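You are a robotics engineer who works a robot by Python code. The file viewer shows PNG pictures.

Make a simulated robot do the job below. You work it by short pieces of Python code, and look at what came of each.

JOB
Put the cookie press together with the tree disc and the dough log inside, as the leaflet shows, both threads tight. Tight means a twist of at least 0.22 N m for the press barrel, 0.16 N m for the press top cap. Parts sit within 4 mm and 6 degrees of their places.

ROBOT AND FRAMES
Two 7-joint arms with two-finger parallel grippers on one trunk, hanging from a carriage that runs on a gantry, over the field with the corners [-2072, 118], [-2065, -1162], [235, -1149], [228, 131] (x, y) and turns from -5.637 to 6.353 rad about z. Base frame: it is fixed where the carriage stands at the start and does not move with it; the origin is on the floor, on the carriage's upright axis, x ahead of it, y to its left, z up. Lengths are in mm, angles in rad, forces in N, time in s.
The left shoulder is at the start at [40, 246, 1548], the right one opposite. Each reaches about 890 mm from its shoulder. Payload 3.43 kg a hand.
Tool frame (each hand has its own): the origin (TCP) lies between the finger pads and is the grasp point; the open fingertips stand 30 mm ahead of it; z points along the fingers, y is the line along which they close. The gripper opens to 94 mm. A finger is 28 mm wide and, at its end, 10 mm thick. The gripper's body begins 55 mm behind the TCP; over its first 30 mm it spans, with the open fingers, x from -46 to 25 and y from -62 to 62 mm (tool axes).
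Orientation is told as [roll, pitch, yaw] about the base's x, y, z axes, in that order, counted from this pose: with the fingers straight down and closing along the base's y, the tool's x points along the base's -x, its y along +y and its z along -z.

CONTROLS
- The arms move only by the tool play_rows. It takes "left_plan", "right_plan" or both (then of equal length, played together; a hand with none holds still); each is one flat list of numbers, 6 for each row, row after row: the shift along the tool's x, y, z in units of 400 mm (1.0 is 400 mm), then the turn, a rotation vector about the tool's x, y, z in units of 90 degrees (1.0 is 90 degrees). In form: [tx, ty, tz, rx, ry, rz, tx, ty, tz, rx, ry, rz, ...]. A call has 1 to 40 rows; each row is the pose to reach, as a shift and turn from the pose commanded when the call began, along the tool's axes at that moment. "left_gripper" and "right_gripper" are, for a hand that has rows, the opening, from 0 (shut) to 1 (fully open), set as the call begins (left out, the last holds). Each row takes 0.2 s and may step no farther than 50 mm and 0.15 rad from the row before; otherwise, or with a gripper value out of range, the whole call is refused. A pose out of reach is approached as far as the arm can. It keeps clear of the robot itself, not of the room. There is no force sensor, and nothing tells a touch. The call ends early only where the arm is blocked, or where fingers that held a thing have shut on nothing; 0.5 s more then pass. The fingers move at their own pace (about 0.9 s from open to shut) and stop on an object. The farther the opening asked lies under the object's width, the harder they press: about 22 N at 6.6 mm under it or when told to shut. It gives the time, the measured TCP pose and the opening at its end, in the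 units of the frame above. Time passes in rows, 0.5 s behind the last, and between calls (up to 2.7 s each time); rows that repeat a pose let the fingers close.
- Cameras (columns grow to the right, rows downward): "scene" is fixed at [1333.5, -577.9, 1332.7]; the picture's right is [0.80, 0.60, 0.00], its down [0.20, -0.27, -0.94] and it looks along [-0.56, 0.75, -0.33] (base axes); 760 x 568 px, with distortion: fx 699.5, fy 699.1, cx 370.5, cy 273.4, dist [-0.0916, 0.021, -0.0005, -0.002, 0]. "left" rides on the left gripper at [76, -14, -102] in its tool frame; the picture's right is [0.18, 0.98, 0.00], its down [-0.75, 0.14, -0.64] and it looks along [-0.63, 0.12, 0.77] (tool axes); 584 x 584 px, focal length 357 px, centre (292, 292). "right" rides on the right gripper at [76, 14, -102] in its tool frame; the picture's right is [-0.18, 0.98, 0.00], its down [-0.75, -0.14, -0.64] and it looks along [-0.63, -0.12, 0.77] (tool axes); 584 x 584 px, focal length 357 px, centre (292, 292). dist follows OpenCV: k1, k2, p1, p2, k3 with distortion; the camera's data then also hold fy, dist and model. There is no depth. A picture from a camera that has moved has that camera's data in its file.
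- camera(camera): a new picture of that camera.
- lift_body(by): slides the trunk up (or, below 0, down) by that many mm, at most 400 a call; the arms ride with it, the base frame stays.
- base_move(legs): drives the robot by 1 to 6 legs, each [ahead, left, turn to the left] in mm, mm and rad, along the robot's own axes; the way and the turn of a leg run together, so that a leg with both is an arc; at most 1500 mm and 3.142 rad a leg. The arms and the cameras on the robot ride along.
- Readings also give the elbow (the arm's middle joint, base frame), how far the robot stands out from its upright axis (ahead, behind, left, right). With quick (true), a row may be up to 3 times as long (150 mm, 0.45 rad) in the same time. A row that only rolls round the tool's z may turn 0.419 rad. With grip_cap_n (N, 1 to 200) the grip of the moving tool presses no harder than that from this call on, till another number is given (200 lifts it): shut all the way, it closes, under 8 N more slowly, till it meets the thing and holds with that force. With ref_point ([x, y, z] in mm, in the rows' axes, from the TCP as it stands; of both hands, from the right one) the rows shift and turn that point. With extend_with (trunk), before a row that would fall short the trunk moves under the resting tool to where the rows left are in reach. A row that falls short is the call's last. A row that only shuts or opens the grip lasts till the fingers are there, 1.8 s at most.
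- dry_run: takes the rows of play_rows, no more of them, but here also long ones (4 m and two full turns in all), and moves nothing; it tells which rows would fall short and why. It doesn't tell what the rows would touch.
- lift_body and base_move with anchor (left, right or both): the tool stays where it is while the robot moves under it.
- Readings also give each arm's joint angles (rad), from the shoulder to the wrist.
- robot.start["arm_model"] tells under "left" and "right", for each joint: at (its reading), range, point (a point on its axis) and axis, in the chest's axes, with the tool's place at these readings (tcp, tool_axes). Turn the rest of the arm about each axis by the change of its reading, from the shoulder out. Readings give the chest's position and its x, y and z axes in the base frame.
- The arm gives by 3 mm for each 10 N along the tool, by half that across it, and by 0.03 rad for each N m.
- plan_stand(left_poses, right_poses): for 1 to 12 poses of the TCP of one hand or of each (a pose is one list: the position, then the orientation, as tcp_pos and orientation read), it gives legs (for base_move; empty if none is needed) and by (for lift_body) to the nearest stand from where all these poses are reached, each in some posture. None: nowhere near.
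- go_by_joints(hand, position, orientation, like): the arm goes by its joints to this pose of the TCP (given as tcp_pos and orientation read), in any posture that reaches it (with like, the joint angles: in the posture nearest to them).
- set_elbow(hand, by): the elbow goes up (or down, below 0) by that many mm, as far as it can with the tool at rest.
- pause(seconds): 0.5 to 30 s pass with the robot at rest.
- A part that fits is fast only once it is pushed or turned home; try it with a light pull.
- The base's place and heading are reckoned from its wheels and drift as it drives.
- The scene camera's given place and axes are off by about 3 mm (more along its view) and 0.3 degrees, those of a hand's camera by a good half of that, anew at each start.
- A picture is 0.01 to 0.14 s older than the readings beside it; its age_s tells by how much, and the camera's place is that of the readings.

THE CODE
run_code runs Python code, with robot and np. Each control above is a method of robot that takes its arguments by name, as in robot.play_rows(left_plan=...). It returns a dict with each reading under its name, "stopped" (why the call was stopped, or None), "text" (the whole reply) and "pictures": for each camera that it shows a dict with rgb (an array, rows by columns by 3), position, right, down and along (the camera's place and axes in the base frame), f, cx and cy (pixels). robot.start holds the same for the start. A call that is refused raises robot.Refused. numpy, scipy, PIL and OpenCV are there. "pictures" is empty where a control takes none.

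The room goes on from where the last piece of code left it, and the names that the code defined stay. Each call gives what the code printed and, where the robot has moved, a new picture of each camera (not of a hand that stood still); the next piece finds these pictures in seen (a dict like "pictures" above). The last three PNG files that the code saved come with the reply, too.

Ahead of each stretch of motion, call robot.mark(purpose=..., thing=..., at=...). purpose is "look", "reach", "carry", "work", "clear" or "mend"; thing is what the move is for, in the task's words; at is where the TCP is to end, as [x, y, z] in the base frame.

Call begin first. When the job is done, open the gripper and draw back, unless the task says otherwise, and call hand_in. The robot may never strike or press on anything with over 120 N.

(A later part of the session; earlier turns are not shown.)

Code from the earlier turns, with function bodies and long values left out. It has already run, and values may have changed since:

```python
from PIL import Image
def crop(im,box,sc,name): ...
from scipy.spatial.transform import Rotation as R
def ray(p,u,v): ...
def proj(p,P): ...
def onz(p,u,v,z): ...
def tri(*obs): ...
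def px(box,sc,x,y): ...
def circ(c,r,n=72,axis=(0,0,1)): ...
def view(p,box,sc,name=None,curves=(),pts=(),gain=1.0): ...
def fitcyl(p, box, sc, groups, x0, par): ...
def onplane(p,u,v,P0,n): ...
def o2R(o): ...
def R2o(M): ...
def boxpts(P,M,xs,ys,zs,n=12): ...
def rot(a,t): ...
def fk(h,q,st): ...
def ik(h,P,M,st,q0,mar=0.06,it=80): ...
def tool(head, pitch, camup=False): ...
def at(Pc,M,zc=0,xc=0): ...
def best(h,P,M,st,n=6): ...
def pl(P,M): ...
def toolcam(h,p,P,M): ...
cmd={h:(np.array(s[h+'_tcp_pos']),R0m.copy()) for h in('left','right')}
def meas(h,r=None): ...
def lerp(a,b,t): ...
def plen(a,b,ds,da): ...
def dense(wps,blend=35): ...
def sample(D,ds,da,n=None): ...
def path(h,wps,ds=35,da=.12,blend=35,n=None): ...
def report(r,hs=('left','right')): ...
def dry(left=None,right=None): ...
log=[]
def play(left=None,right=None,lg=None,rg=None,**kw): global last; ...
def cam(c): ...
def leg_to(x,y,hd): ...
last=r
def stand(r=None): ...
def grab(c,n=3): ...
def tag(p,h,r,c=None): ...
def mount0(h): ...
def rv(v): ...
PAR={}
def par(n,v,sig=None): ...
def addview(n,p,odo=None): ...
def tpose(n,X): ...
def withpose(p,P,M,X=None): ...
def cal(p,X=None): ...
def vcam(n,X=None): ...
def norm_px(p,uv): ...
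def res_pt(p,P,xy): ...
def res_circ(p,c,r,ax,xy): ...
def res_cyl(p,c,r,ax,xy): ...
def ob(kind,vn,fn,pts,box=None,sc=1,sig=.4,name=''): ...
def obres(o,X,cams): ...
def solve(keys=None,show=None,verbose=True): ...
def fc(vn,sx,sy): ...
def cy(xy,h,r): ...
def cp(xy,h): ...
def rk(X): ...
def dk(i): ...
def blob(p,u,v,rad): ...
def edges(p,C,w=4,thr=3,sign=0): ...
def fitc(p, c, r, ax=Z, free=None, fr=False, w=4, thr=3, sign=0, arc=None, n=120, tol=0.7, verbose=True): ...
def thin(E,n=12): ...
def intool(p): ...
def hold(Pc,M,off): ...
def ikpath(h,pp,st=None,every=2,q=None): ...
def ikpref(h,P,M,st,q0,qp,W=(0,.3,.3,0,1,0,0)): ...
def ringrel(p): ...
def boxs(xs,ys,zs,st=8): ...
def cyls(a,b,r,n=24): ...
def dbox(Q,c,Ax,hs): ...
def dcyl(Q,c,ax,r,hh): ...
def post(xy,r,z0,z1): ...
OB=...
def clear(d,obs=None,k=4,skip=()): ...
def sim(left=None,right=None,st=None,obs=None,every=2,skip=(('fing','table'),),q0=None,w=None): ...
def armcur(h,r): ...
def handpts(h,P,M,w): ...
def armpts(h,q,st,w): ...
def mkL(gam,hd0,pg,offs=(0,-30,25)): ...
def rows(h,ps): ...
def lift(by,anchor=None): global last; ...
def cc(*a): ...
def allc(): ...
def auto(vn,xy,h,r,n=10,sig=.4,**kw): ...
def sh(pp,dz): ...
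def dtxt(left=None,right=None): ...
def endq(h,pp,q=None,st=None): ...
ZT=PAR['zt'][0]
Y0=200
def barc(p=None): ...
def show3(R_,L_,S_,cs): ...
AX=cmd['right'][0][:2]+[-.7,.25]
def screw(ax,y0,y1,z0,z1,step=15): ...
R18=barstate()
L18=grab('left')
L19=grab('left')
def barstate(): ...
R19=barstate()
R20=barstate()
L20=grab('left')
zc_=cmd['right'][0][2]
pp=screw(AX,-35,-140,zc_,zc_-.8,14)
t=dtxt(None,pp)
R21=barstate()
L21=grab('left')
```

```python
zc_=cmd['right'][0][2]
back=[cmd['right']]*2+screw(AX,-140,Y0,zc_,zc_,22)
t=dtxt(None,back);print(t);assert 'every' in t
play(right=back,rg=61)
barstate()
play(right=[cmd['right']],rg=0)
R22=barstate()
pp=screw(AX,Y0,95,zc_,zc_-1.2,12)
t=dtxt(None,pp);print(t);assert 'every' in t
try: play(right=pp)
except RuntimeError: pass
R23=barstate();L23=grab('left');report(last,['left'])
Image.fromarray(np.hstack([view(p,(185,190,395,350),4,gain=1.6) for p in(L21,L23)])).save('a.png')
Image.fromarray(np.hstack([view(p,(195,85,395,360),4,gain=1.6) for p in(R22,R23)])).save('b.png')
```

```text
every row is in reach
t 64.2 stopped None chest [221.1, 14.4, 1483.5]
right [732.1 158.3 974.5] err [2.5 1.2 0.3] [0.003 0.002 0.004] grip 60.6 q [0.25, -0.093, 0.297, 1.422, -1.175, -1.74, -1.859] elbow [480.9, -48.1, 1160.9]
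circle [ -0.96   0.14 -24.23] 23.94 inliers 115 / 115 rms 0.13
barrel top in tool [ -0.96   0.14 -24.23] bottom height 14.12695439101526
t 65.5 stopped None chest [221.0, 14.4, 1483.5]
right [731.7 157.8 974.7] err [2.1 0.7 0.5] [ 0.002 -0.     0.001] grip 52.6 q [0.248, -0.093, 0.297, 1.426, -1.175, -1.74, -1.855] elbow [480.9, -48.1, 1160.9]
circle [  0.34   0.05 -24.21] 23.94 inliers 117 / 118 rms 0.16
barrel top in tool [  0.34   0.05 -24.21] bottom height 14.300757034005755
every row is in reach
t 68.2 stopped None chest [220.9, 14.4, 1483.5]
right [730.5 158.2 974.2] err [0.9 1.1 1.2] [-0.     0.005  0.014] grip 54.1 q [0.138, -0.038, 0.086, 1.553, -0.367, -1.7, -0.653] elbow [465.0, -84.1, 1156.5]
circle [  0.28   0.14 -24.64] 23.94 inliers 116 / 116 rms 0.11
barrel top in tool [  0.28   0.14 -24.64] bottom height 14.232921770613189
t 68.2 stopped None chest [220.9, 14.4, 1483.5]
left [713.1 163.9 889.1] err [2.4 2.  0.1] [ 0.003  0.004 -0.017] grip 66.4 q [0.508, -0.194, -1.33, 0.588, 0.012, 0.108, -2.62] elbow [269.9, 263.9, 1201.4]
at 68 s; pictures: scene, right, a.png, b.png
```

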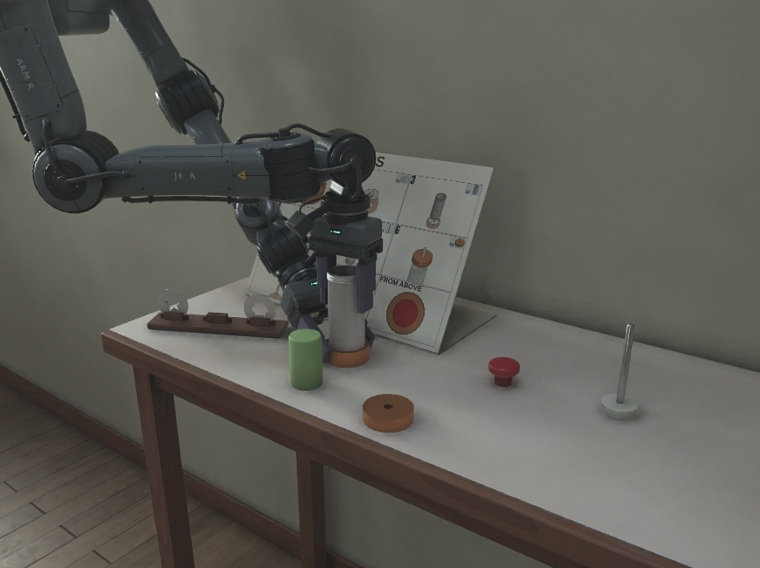

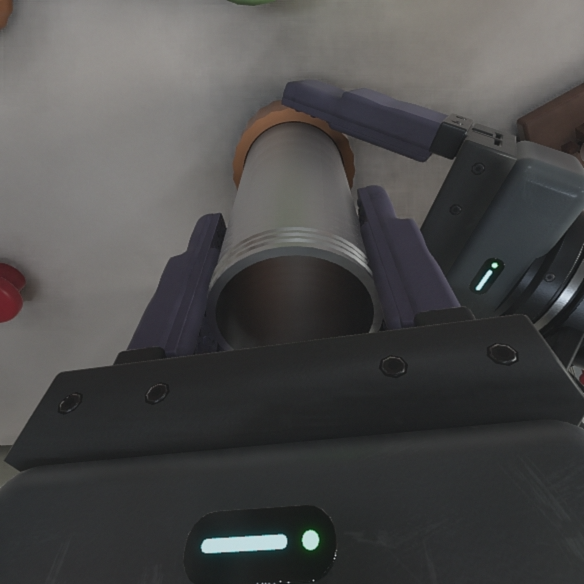

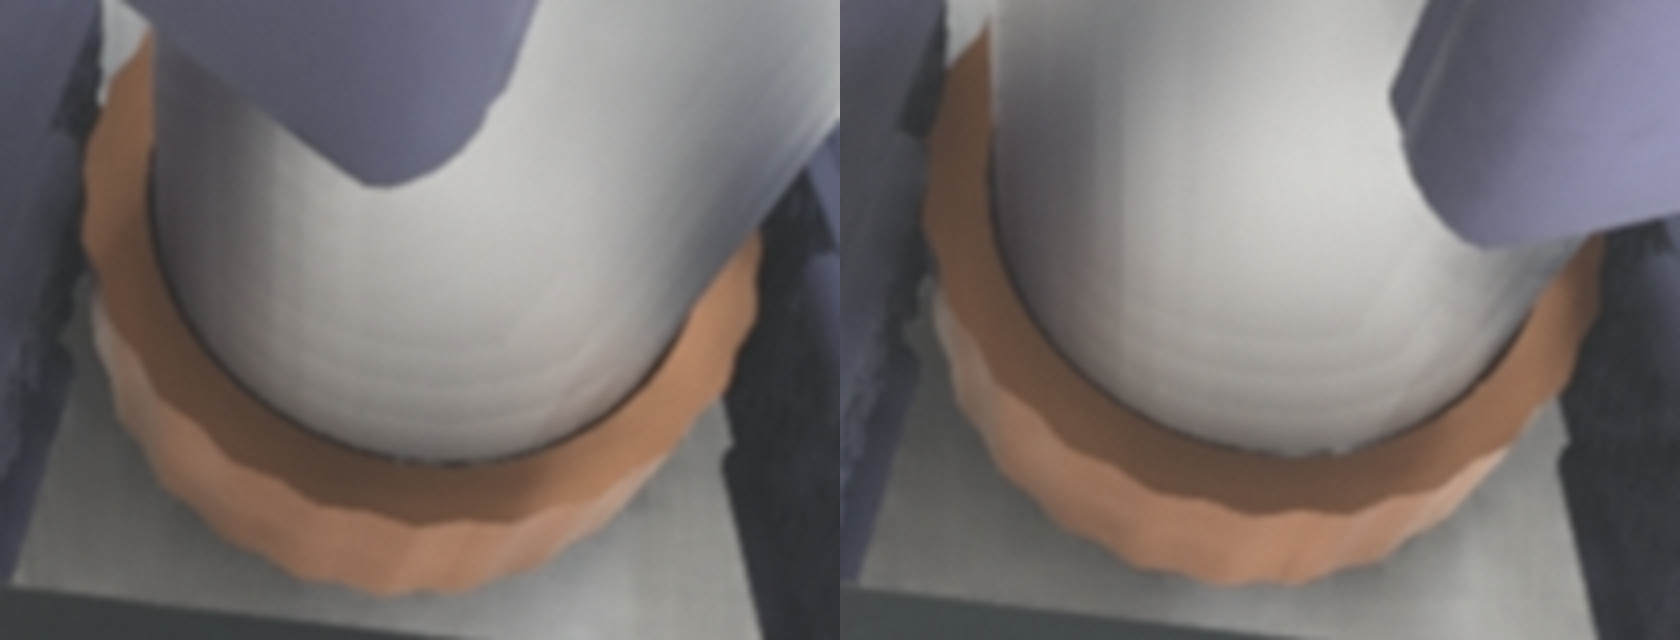

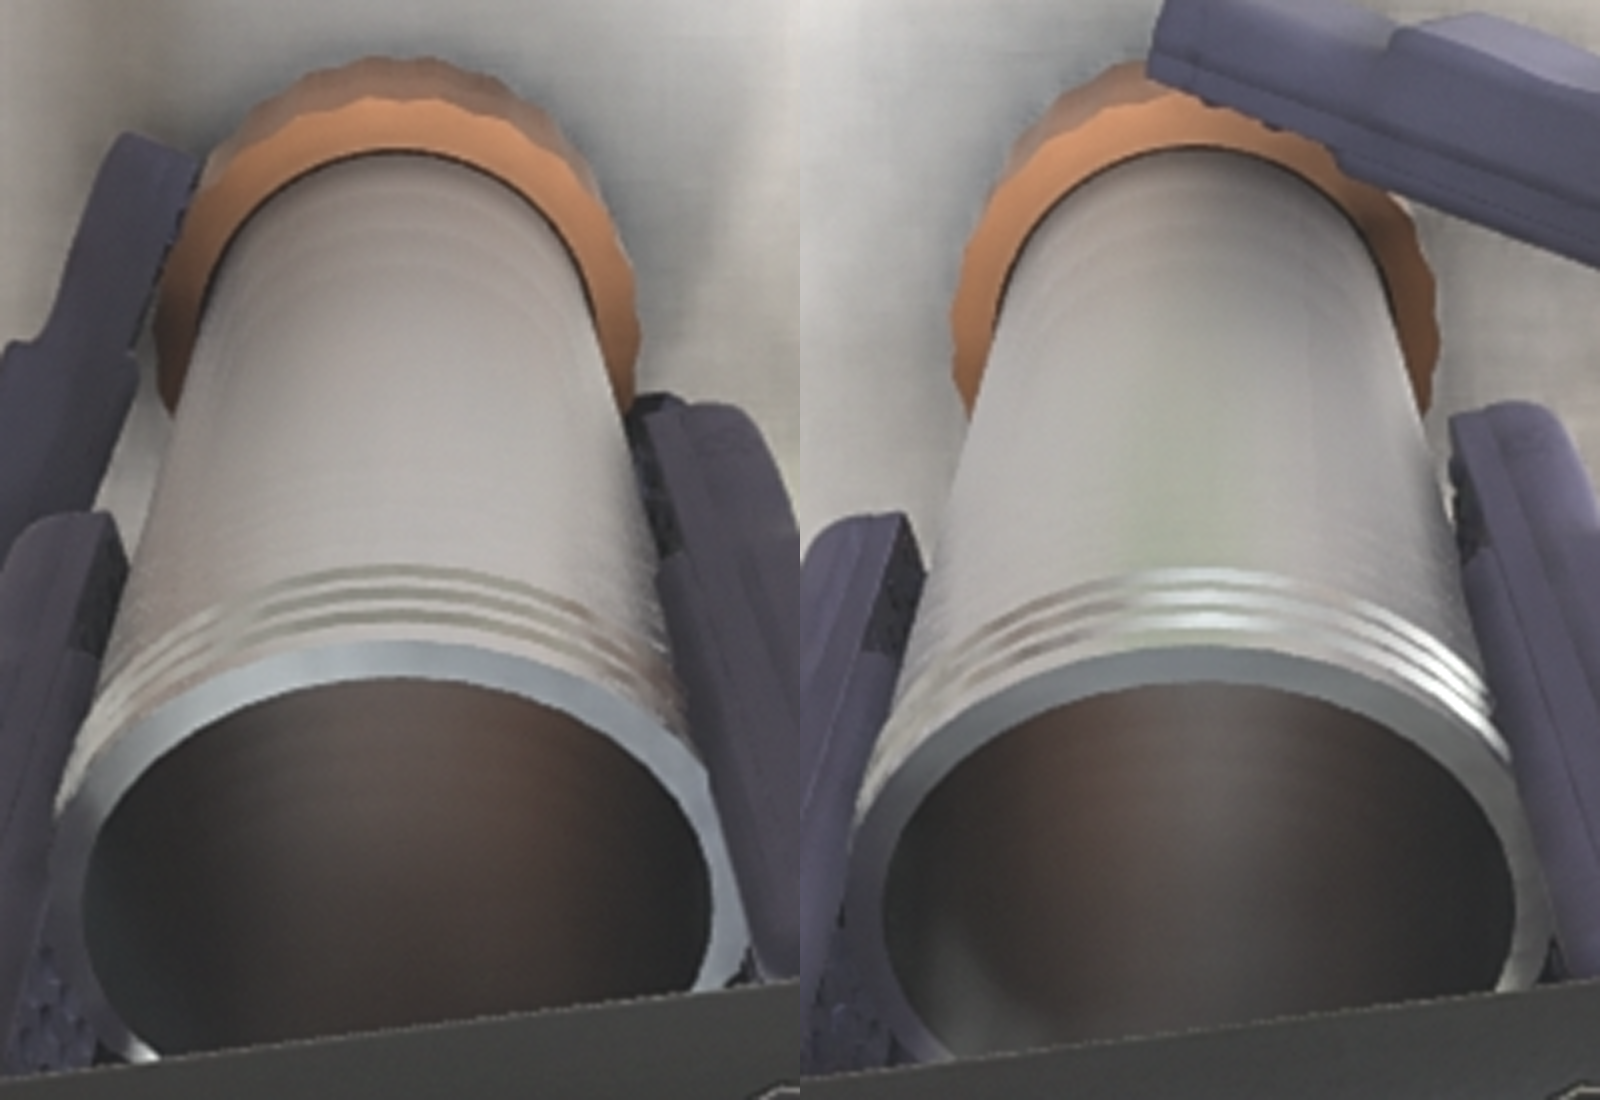

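```python
robot.mark(purpose='clear',thing='press barrel',at=[float(AX[0]),float(AX[1]),1026.])
play([cmd['left']],[cmd['right']],lg=80,rg=66)
c0={h:cmd[h] for h in cmd};m0={h:meas(h) for h in cmd}
R24=barstate()
lift(52)
for h in cmd: cmd[h]=((m0[h][0]+[0,0,52]+meas(h)[0])/2+[0,0,.7],c0[h][1])
R25=grab('right');L25=grab('left');S25=grab('scene');addview('R24',R24);addview('R25',R25);addview('L25',L25);addview('S25',S25)
par('ax',[731,157.5]);par('top_h',138.7)
cs=[cc('ax','top_h','bar_ri'),cc('ax','top_h','bar_ro'),cc('ax','ring_h','ring_ro'),cc('ax',0,'ring_ro')]
view(cal(R25),(170,20,420,300),4,'a.png',cs,gain=1.5);view(cal(L25),(130,0,500,340),3,'b.png',cs,gain=1.4);view(cal(S25),(240,200,410,385),6,'c.png',cs,gain=1.7)
```

```text
t 69.2 stopped None chest [220.9, 14.3, 1483.5]
left [712.  162.8 889.1] err [1.3 0.9 0.1] [0.003 0.006 0.   ] grip 80.4 q [0.501, -0.194, -1.326, 0.599, 0.028, 0.091, -2.62] elbow [266.3, 260.7, 1201.9]
right [731.  159.  972.8] err [ 1.4  1.9 -0.2] [0.005 0.001 0.001] grip 65.6 q [0.134, -0.035, 0.082, 1.553, -0.36, -1.691, -0.642] elbow [467.7, -83.8, 1154.1]
circle [ -0.14   0.31 -25.51] 23.94 inliers 114 / 115 rms 0.11
barrel top in tool [ -0.14   0.31 -25.51] bottom height 13.706815032541158
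dz 53.09999999999991 None
t 70.4 stopped None chest [220.7, 14.8, 1536.6]
left [711.9 162.9 942.3] err [1.2 1.  0.2] [0.003 0.005 0.001] grip 80.4 q [0.497, -0.195, -1.318, 0.599, 0.024, 0.091, -2.63] elbow [268.9, 263.5, 1250.4]
right [ 731.8  157.1 1024.7] err [ 2.2  0.  -1.4] [0.005 0.001 0.001] grip 65.6 q [0.133, -0.035, 0.077, 1.555, -0.346, -1.691, -0.653] elbow [463.8, -82.7, 1205.3]
at 70 s; pictures: scene, right, left, a.png, b.png, c.png
```

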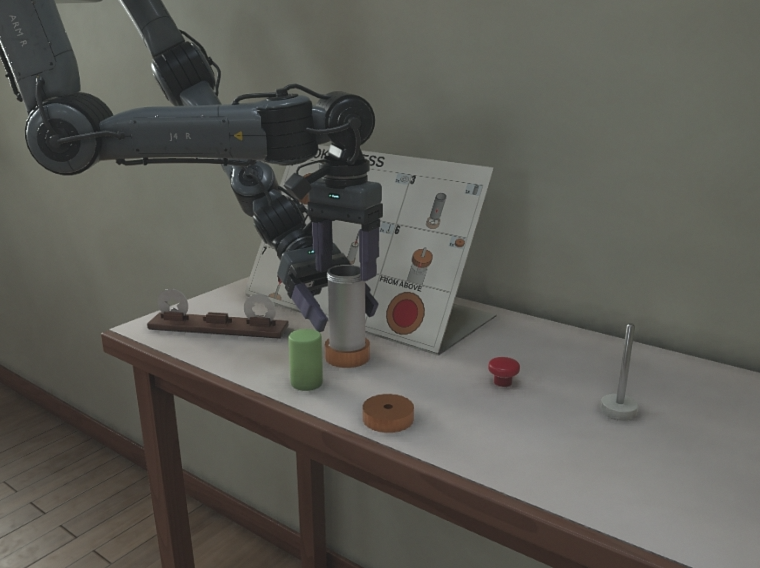

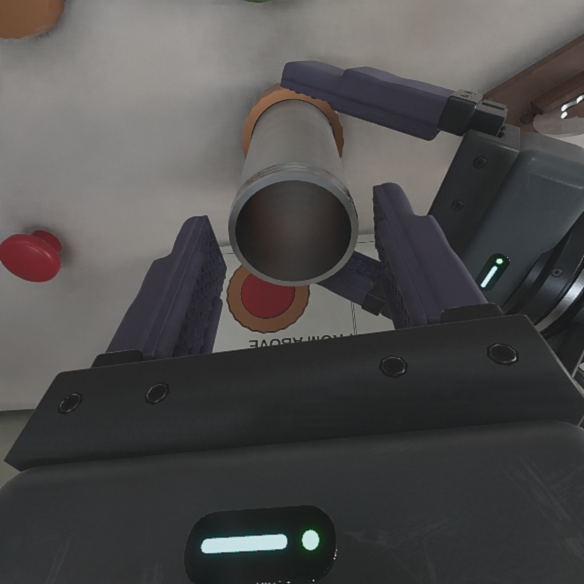

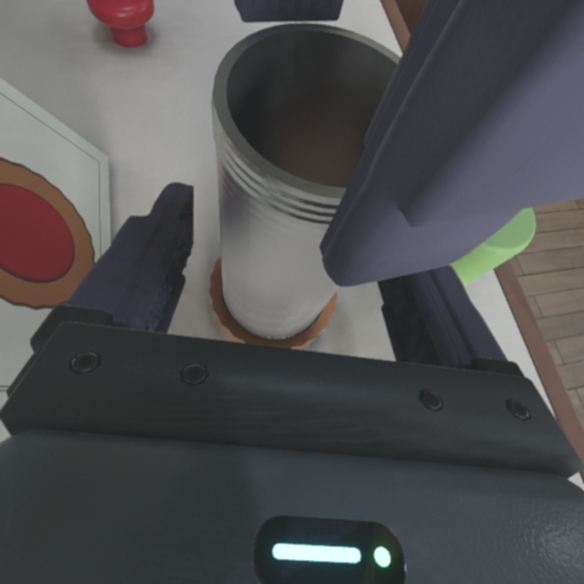

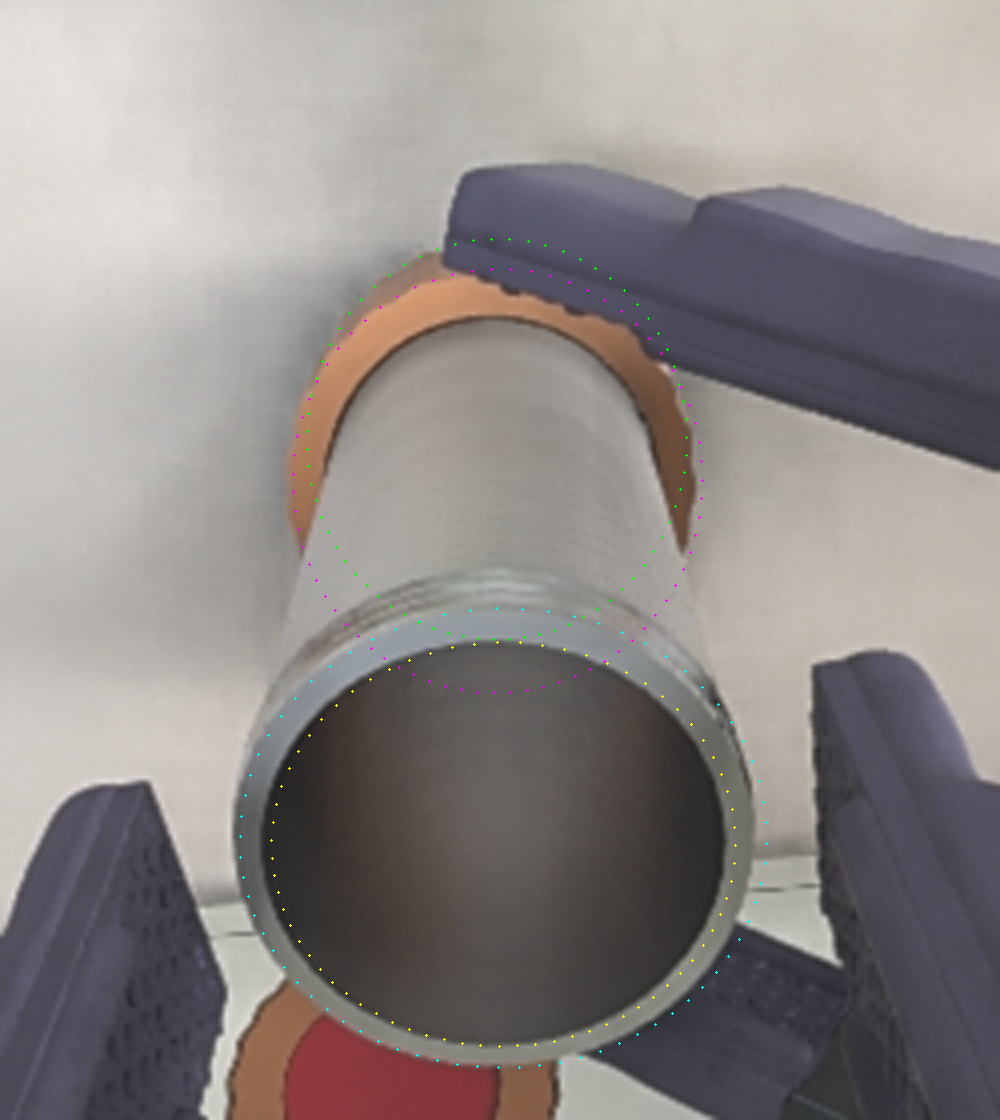

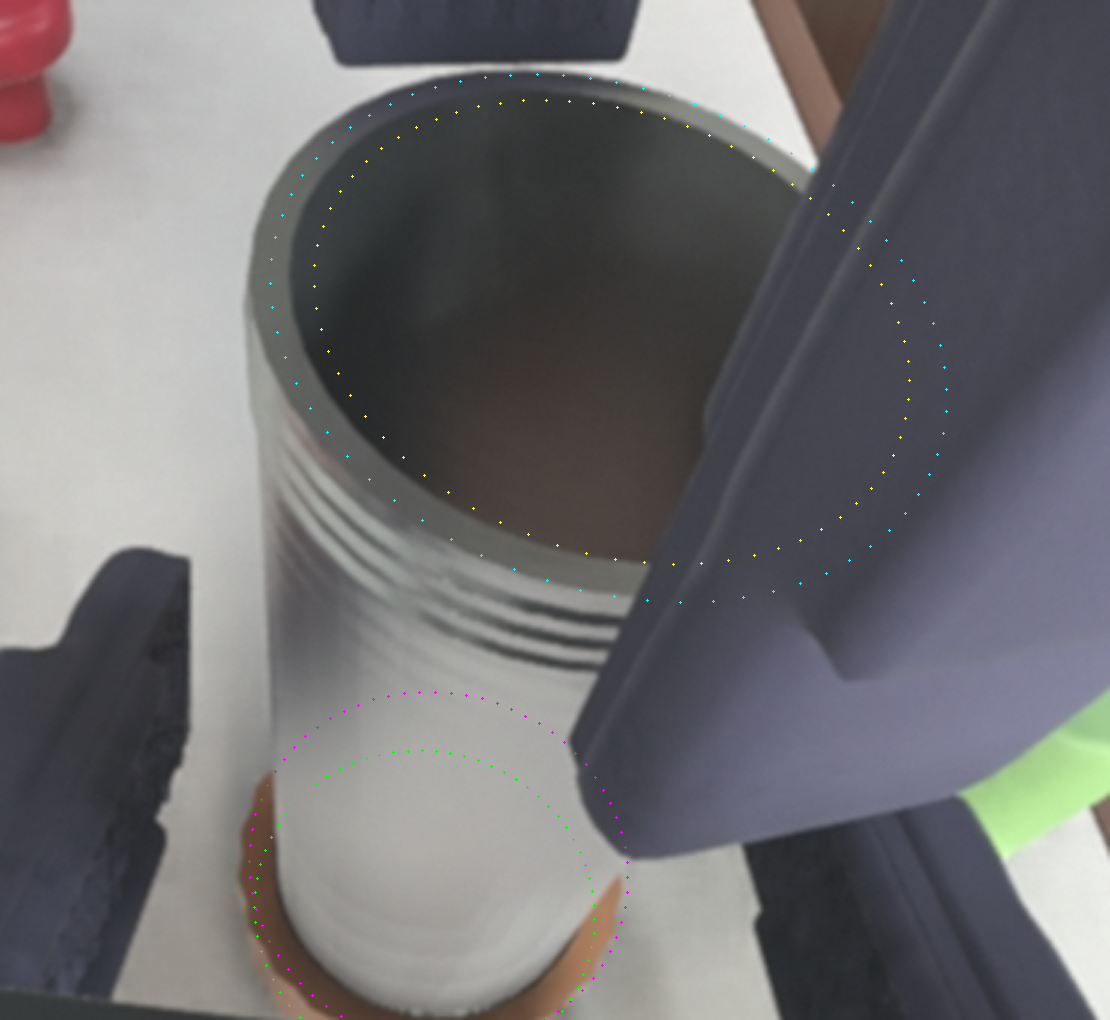

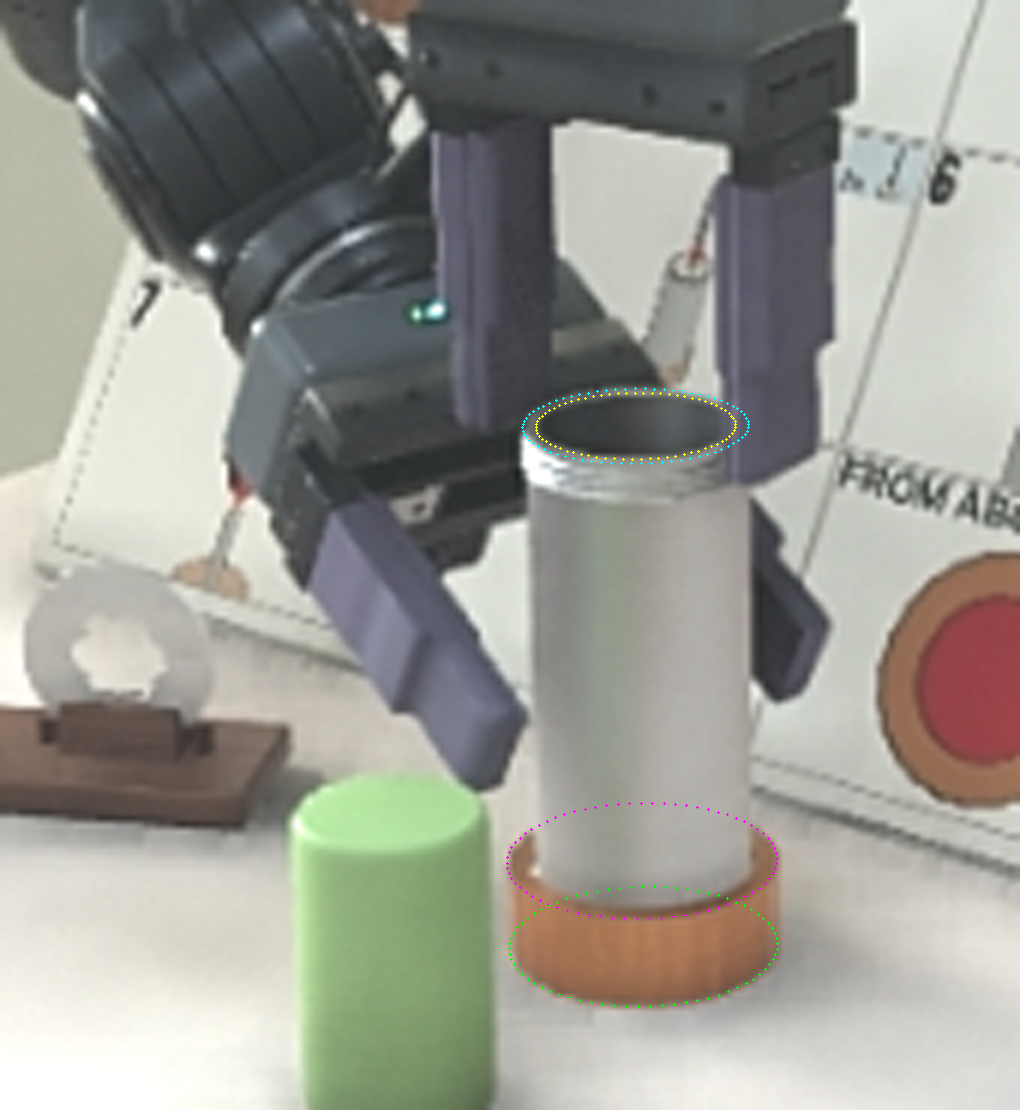

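```python
PAR['ax'][:]=[731.7,158.3]
auto('R24','ax','top_h','bar_ri',sign=1,w=5,thr=1.5,arc=(-190,20));auto('R25','ax','top_h','bar_ri',sign=1,w=4,thr=1.5)
auto('L25','ax','top_h','bar_ri',sign=1,w=5,thr=1.5,arc=(0,170));auto('S25','ax',0,'ring_ro',6,w=2,arc=(-130,30),sign=(0,0,1))
solve(show=['ax','top_h','zt','dough','dough_h','dough_r','mright','mleft'])
ZT=PAR['zt'][0];AXm=PAR['ax'].copy();TOP=PAR['top_h'][0];DG=PAR['dough'].copy();DH=PAR['dough_h'][0]
OB['press']=post(AXm,27.5,0,139)
Mg=tool(118,90)
pre=(np.r_[DG,ZT+DH+42],Mg);G=(np.r_[DG,ZT+DH+17],Mg)
pp=path('right',[(cmd['right'][0]+[0,-8,22],cmd['right'][1]),(np.r_[DG,1045],Mg),pre],ds=28,blend=25)
rest=[G,(np.r_[DG,1100],tool(125,90)),(np.r_[AXm,1100],tool(130,90)),(np.r_[AXm,1031],tool(130,90))]
t=dtxt(None,pp+rest);print(t);sim(None,pp);assert 'every' in t
robot.mark(purpose='reach',thing='dough log',at=[float(a) for a in G[0]])
play(right=pp,rg=60)
R26=grab('right');addview('R26',R26)
view(cal(R26),(170,60,420,300),5,'a.png',[cc('dough','dough_h','dough_r'),cc('dough',1,'dough_r')],gain=1.3)
```

```text
R24 ax top_h circle [730.64 158.56 998.91] 23.94 inliers 116 / 120 rms 0.3
R25 ax top_h circle [732.01 157.3  998.91] 23.94 inliers 120 / 120 rms 0.1
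L25 ax top_h circle [731.73 159.29 998.91] 23.94 inliers 89 / 120 rms 0.29
S25 ax 0 circle [731.73 157.54 860.21] 33.7 inliers 120 / 120 rms 0.11
mleft [ 0.6261 -0.2517 -0.0209 -0.005  -0.001   0.0034] +- [0.38 0.33 0.44]
mright [-0.5996 -0.7469 -0.7642  0.0003  0.002  -0.0008] +- [0.28 0.22 0.35]
zt [860.06] +- [0.38]
dough [736.9   60.61] +- [0.27 0.34]
dough_h [73.8] +- [0.48]
dough_r [22.21] +- [0.14]
ax [731.43 158.49] +- [0.29 0.3 ]
top_h [138.53] +- [0.49]
rms> [('Ra', '', 1.62), ('S', 'f', 1.01), ('S11', 'bar2', 0.85)]
every row is in reach
0 r [ 731.  155. 1033.] [ 0.13 -0.04  0.08  1.58 -0.35 -1.71 -0.66] 0.0 [(6.4, 'fing', 'press')] gap 13
2 r [ 733.  121. 1047.] [ 0.08 -0.07  0.19  1.68 -0.43 -1.77 -0.82] 0.0 [(19.1, 'fing', 'press')] gap 35
4 r [ 736.   74. 1044.] [ 0.03 -0.1   0.34  1.75 -0.55 -1.78 -1.06] 0.0 [(40.2, 'fing', 'press')] gap 65
6 r [ 737.   61. 1000.] [-0.   -0.04  0.32  1.65 -0.57 -1.65 -1.08] 0.0 [(37.7, 'fing', 'dough')] gap 45
8 r [737.  61. 976.] [-0.01 -0.    0.28  1.58 -0.55 -1.57 -1.05] 0.001 [(15.3, 'fing', 'dough')] gap 33
t 72.6 stopped None chest [220.8, 14.7, 1536.7]
right [736.7  60.1 975.1] err [-0.2 -0.5 -0.8] [ 0.004 -0.001 -0.001] grip 59.8 q [-0.01, -0.005, 0.288, 1.58, -0.552, -1.566, -1.059] elbow [437.0, -129.3, 1193.1]
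at 73 s; pictures: scene, right, a.png
```

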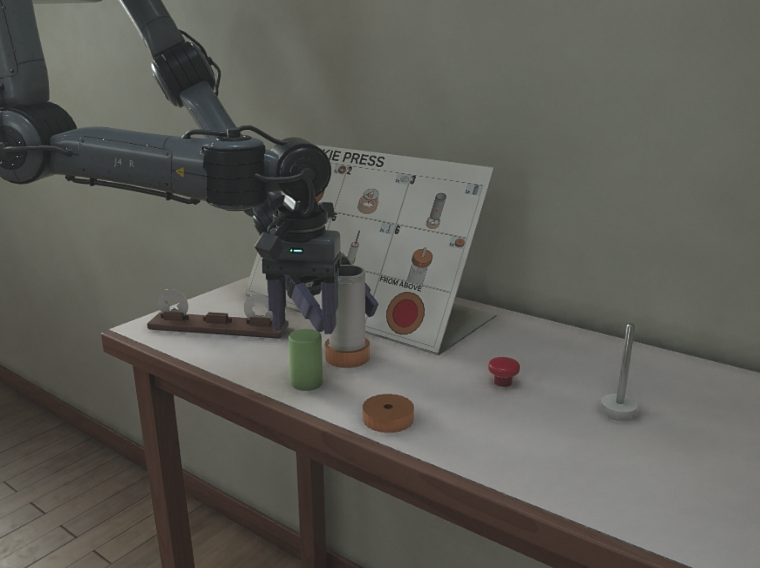

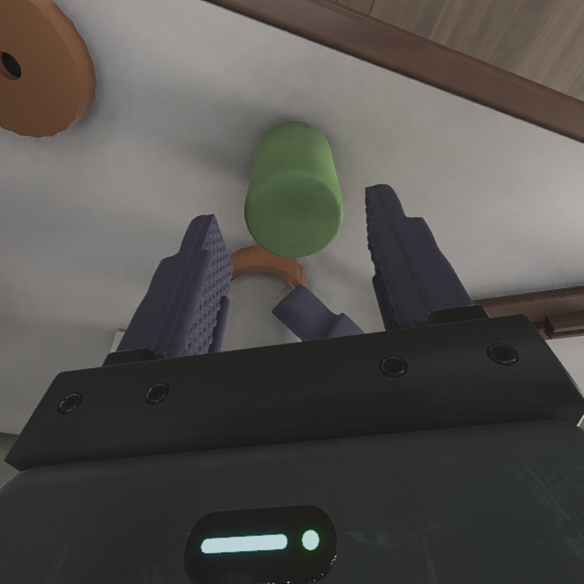

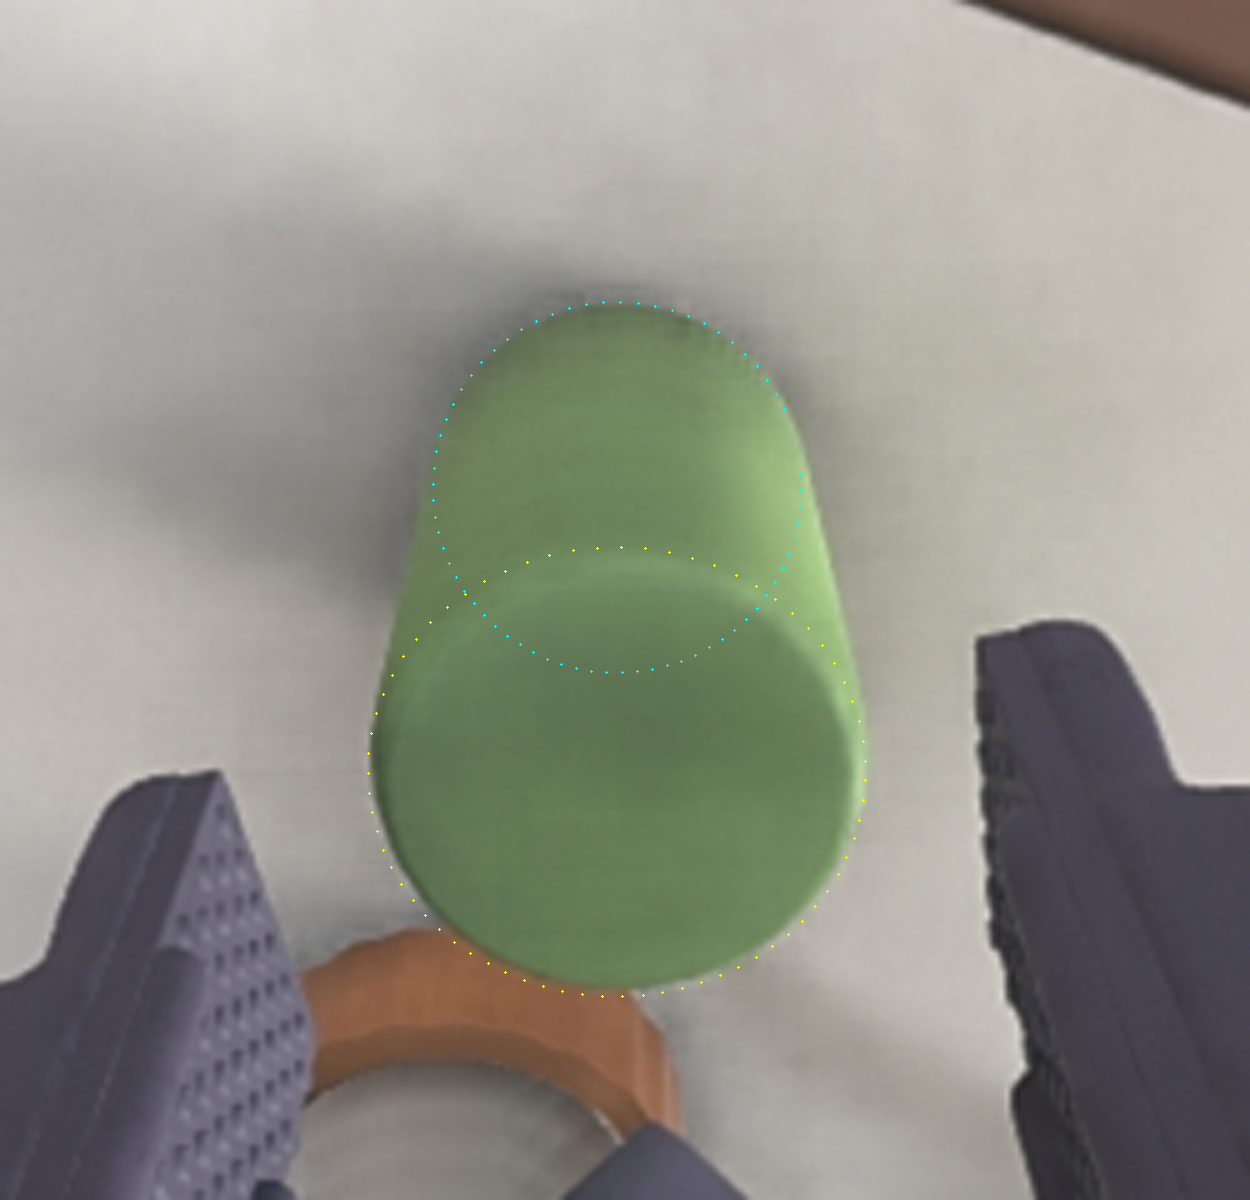

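```python
G=(np.r_[DG+[.1,.3],ZT+DH+16],Mg)
play(right=path('right',[G],ds=18))
play(right=[G],rg=0,grip_cap_n=9)
R27=grab('right');P,M=meas('right');zoffD=cmd['right'][0][2]  # commanded z with the log standing on the table
DB=M.T@(np.r_[DG,ZT]-P);print('dough bottom in tool',DB)
assert 40<last['right_grip_width']<47
Mi=tool(130,90)
pp=path('right',[(np.r_[DG,zoffD+TOP+16],tool(125,90)),(np.r_[AXm,zoffD+TOP+13],Mi),(np.r_[AXm,zoffD+TOP+6],Mi)],ds=30,blend=[30,8])
t=dtxt(None,pp);print(t);assert 'every' in t
robot.mark(purpose='carry',thing='dough log',at=[float(AXm[0]),float(AXm[1]),float(ZT+TOP+32)])
play(right=pp)
R28=grab('right');L28=grab('left');S28=grab('scene');P,M=meas('right')
cs=[cc('ax','top_h','bar_ri'),cc('ax','top_h','bar_ro'),circ(P+M@(DB-[0,0,1.5]),22.3,axis=M[:,2])]
view(cal(R28),(190,80,410,300),5,'a.png',cs,gain=1.5);view(cal(L28),(170,0,500,260),4,'b.png',cs,gain=1.4);view(cal(S28),(300,180,400,300),8,'c.png',cs,gain=1.7)
```

```text
t 73.9 stopped None chest [220.8, 14.7, 1536.7]
right [736.   60.6 949.4] err [-1.  -0.3 -0.5] [ 0.006 -0.003 -0.001] grip 59.8 q [-0.01, 0.038, 0.239, 1.499, -0.527, -1.484, -1.037] elbow [447.4, -137.2, 1195.4]
t 75.2 stopped None chest [220.8, 14.7, 1536.7]
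right [736.   60.5 949.3] err [-1.  -0.4 -0.6] [ 0.006 -0.003 -0.001] grip 43.8 q [-0.01, 0.038, 0.239, 1.499, -0.527, -1.484, -1.037] elbow [447.4, -137.2, 1195.4]
dough bottom in tool [ 0.68 -0.4  89.24]
every row is in reach
t 77.8 stopped None chest [220.7, 14.7, 1536.6]
right [ 731.5  158.  1094.9] err [ 0.1 -0.5  0.5] [ 0.004 -0.005  0.005] grip 43.6 q [0.18, -0.141, 0.201, 1.705, -0.559, -1.897, -1.178] elbow [457.1, -51.3, 1210.6]
at 78 s; pictures: scene, right, a.png, b.png, c.png
```

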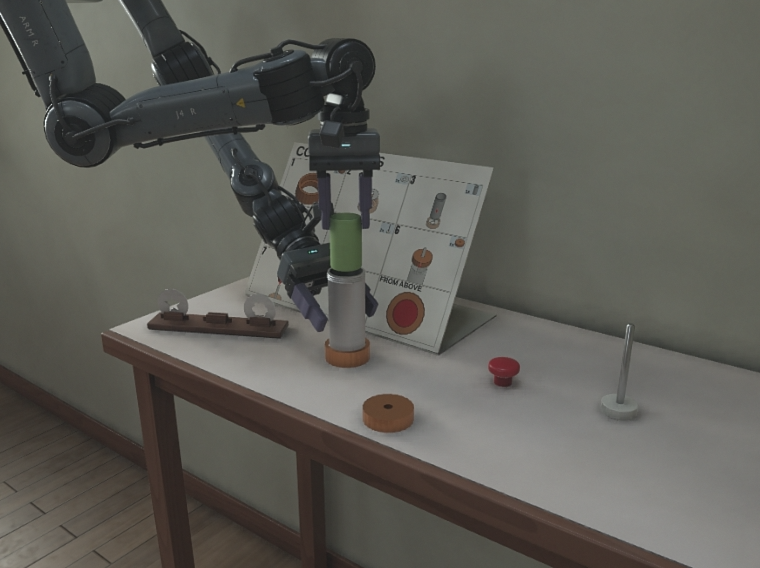

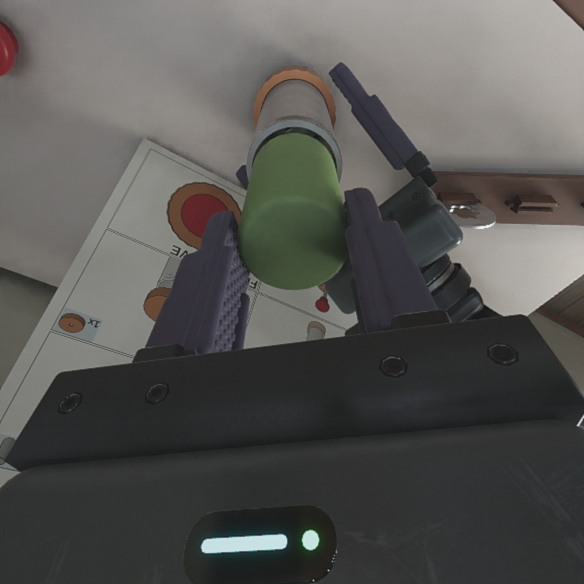

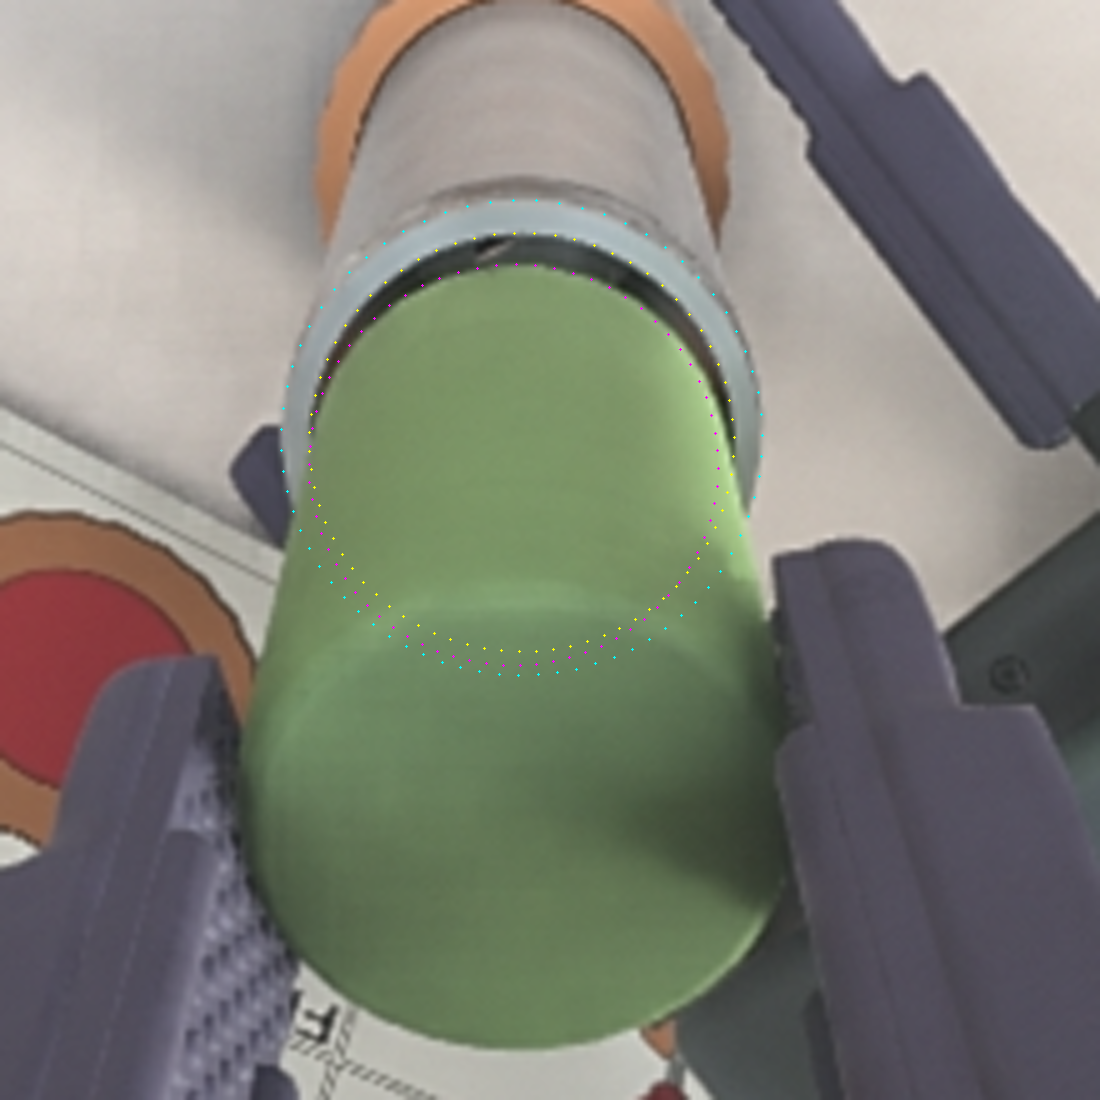

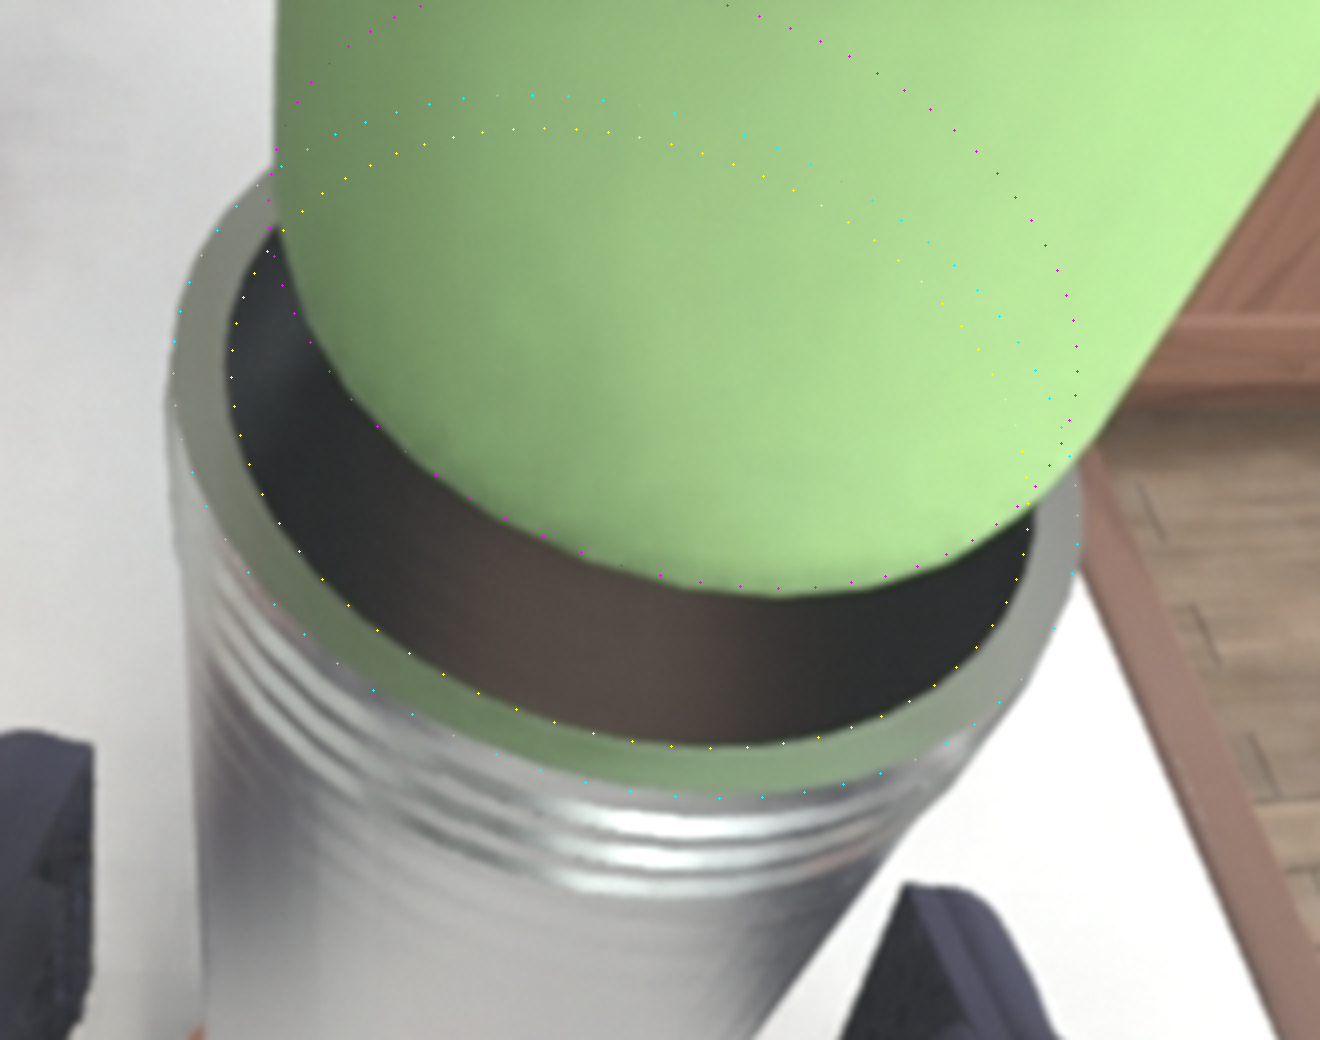

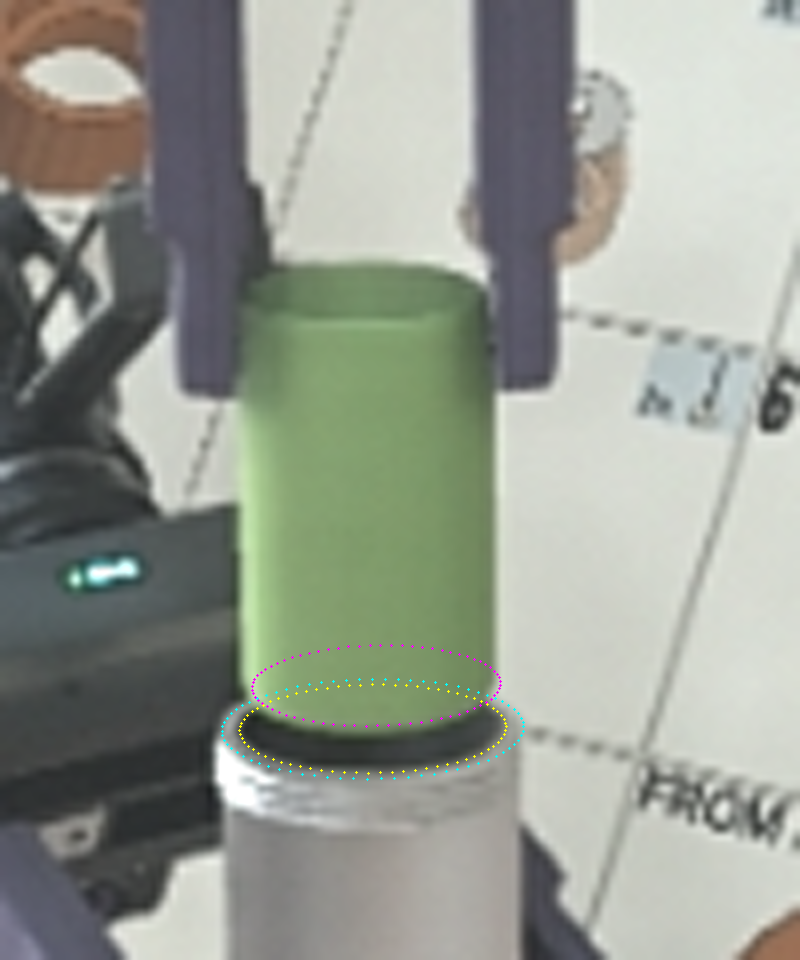

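```python
db=P+M@(DB-[0,0,1.5])
a1,_,_=fitc(cal(R28),db,22.3,arc=(-115,35),w=3,sign=(0,-1,.7));b1,_,_=fitc(cal(R28),(*AXm,ZT+TOP),23.94,arc=(-100,20),w=2.5,sign=1)
a2,_,_=fitc(cal(L28),db,22.3,arc=(90,215),w=4,sign=(0,-1,.7));b2,_,_=fitc(cal(L28),(*AXm,ZT+TOP),23.94,arc=(70,225),w=3,sign=1)
d1=b1[:2]-a1[:2];d2=b2[:2]-a2[:2];print(d1,d2);dxy=(d1+d2)/2;assert np.linalg.norm(dxy)<2
xy=cmd['right'][0][:2]+dxy;z0=cmd['right'][0][2]
pp=[(np.r_[xy,z],Mi) for z in (z0-2,z0-6,z0-12,z0-22,z0-35,z0-48,z0-58,ZT+TOP+32.5)]
play(right=pp)
assert abs(meas('right')[0][2]-cmd['right'][0][2])<2
robot.mark(purpose='clear',thing='dough log',at=[float(a) for a in pp[-1][0]])
play(right=[pp[-1]],rg=52)
R29=grab('right');L29=grab('left');S29=grab('scene')
cs=[cc('ax','top_h','bar_ri'),circ((*AXm,ZT+14.3+DH),22.3)]
view(cal(R29),(190,80,410,300),4,'a.png',cs,gain=1.5);view(cal(L29),(170,0,500,260),3,'b.png',cs,gain=1.4)
```

```text
circle [ 732.3   157.86 1007.16] 22.3 inliers 112 / 115 rms 0.24
circle [731.41 158.61 998.59] 23.94 inliers 120 / 120 rms 0.12
circle [ 732.15  157.69 1007.16] 22.3 inliers 84 / 120 rms 0.33
circle [731.49 158.66 998.59] 23.94 inliers 82 / 120 rms 0.26
[-0.89  0.75] [-0.65  0.97]
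t 79.8 stopped None chest [220.7, 14.7, 1536.6]
right [ 729.5  159.1 1030.5] err [-1.2 -0.2 -0.6] [ 0.004 -0.005  0.003] grip 43.6 q [0.15, -0.056, 0.131, 1.553, -0.553, -1.71, -1.11] elbow [465.7, -75.9, 1207.5]
t 80.5 stopped None chest [220.8, 14.7, 1536.6]
right [ 729.6  159.2 1030.7] err [-1.1 -0.1 -0.4] [ 0.004 -0.005  0.003] grip 51.5 q [0.15, -0.056, 0.131, 1.553, -0.553, -1.71, -1.11] elbow [465.7, -75.9, 1207.5]
at 81 s; pictures: scene, right, a.png, b.png
```

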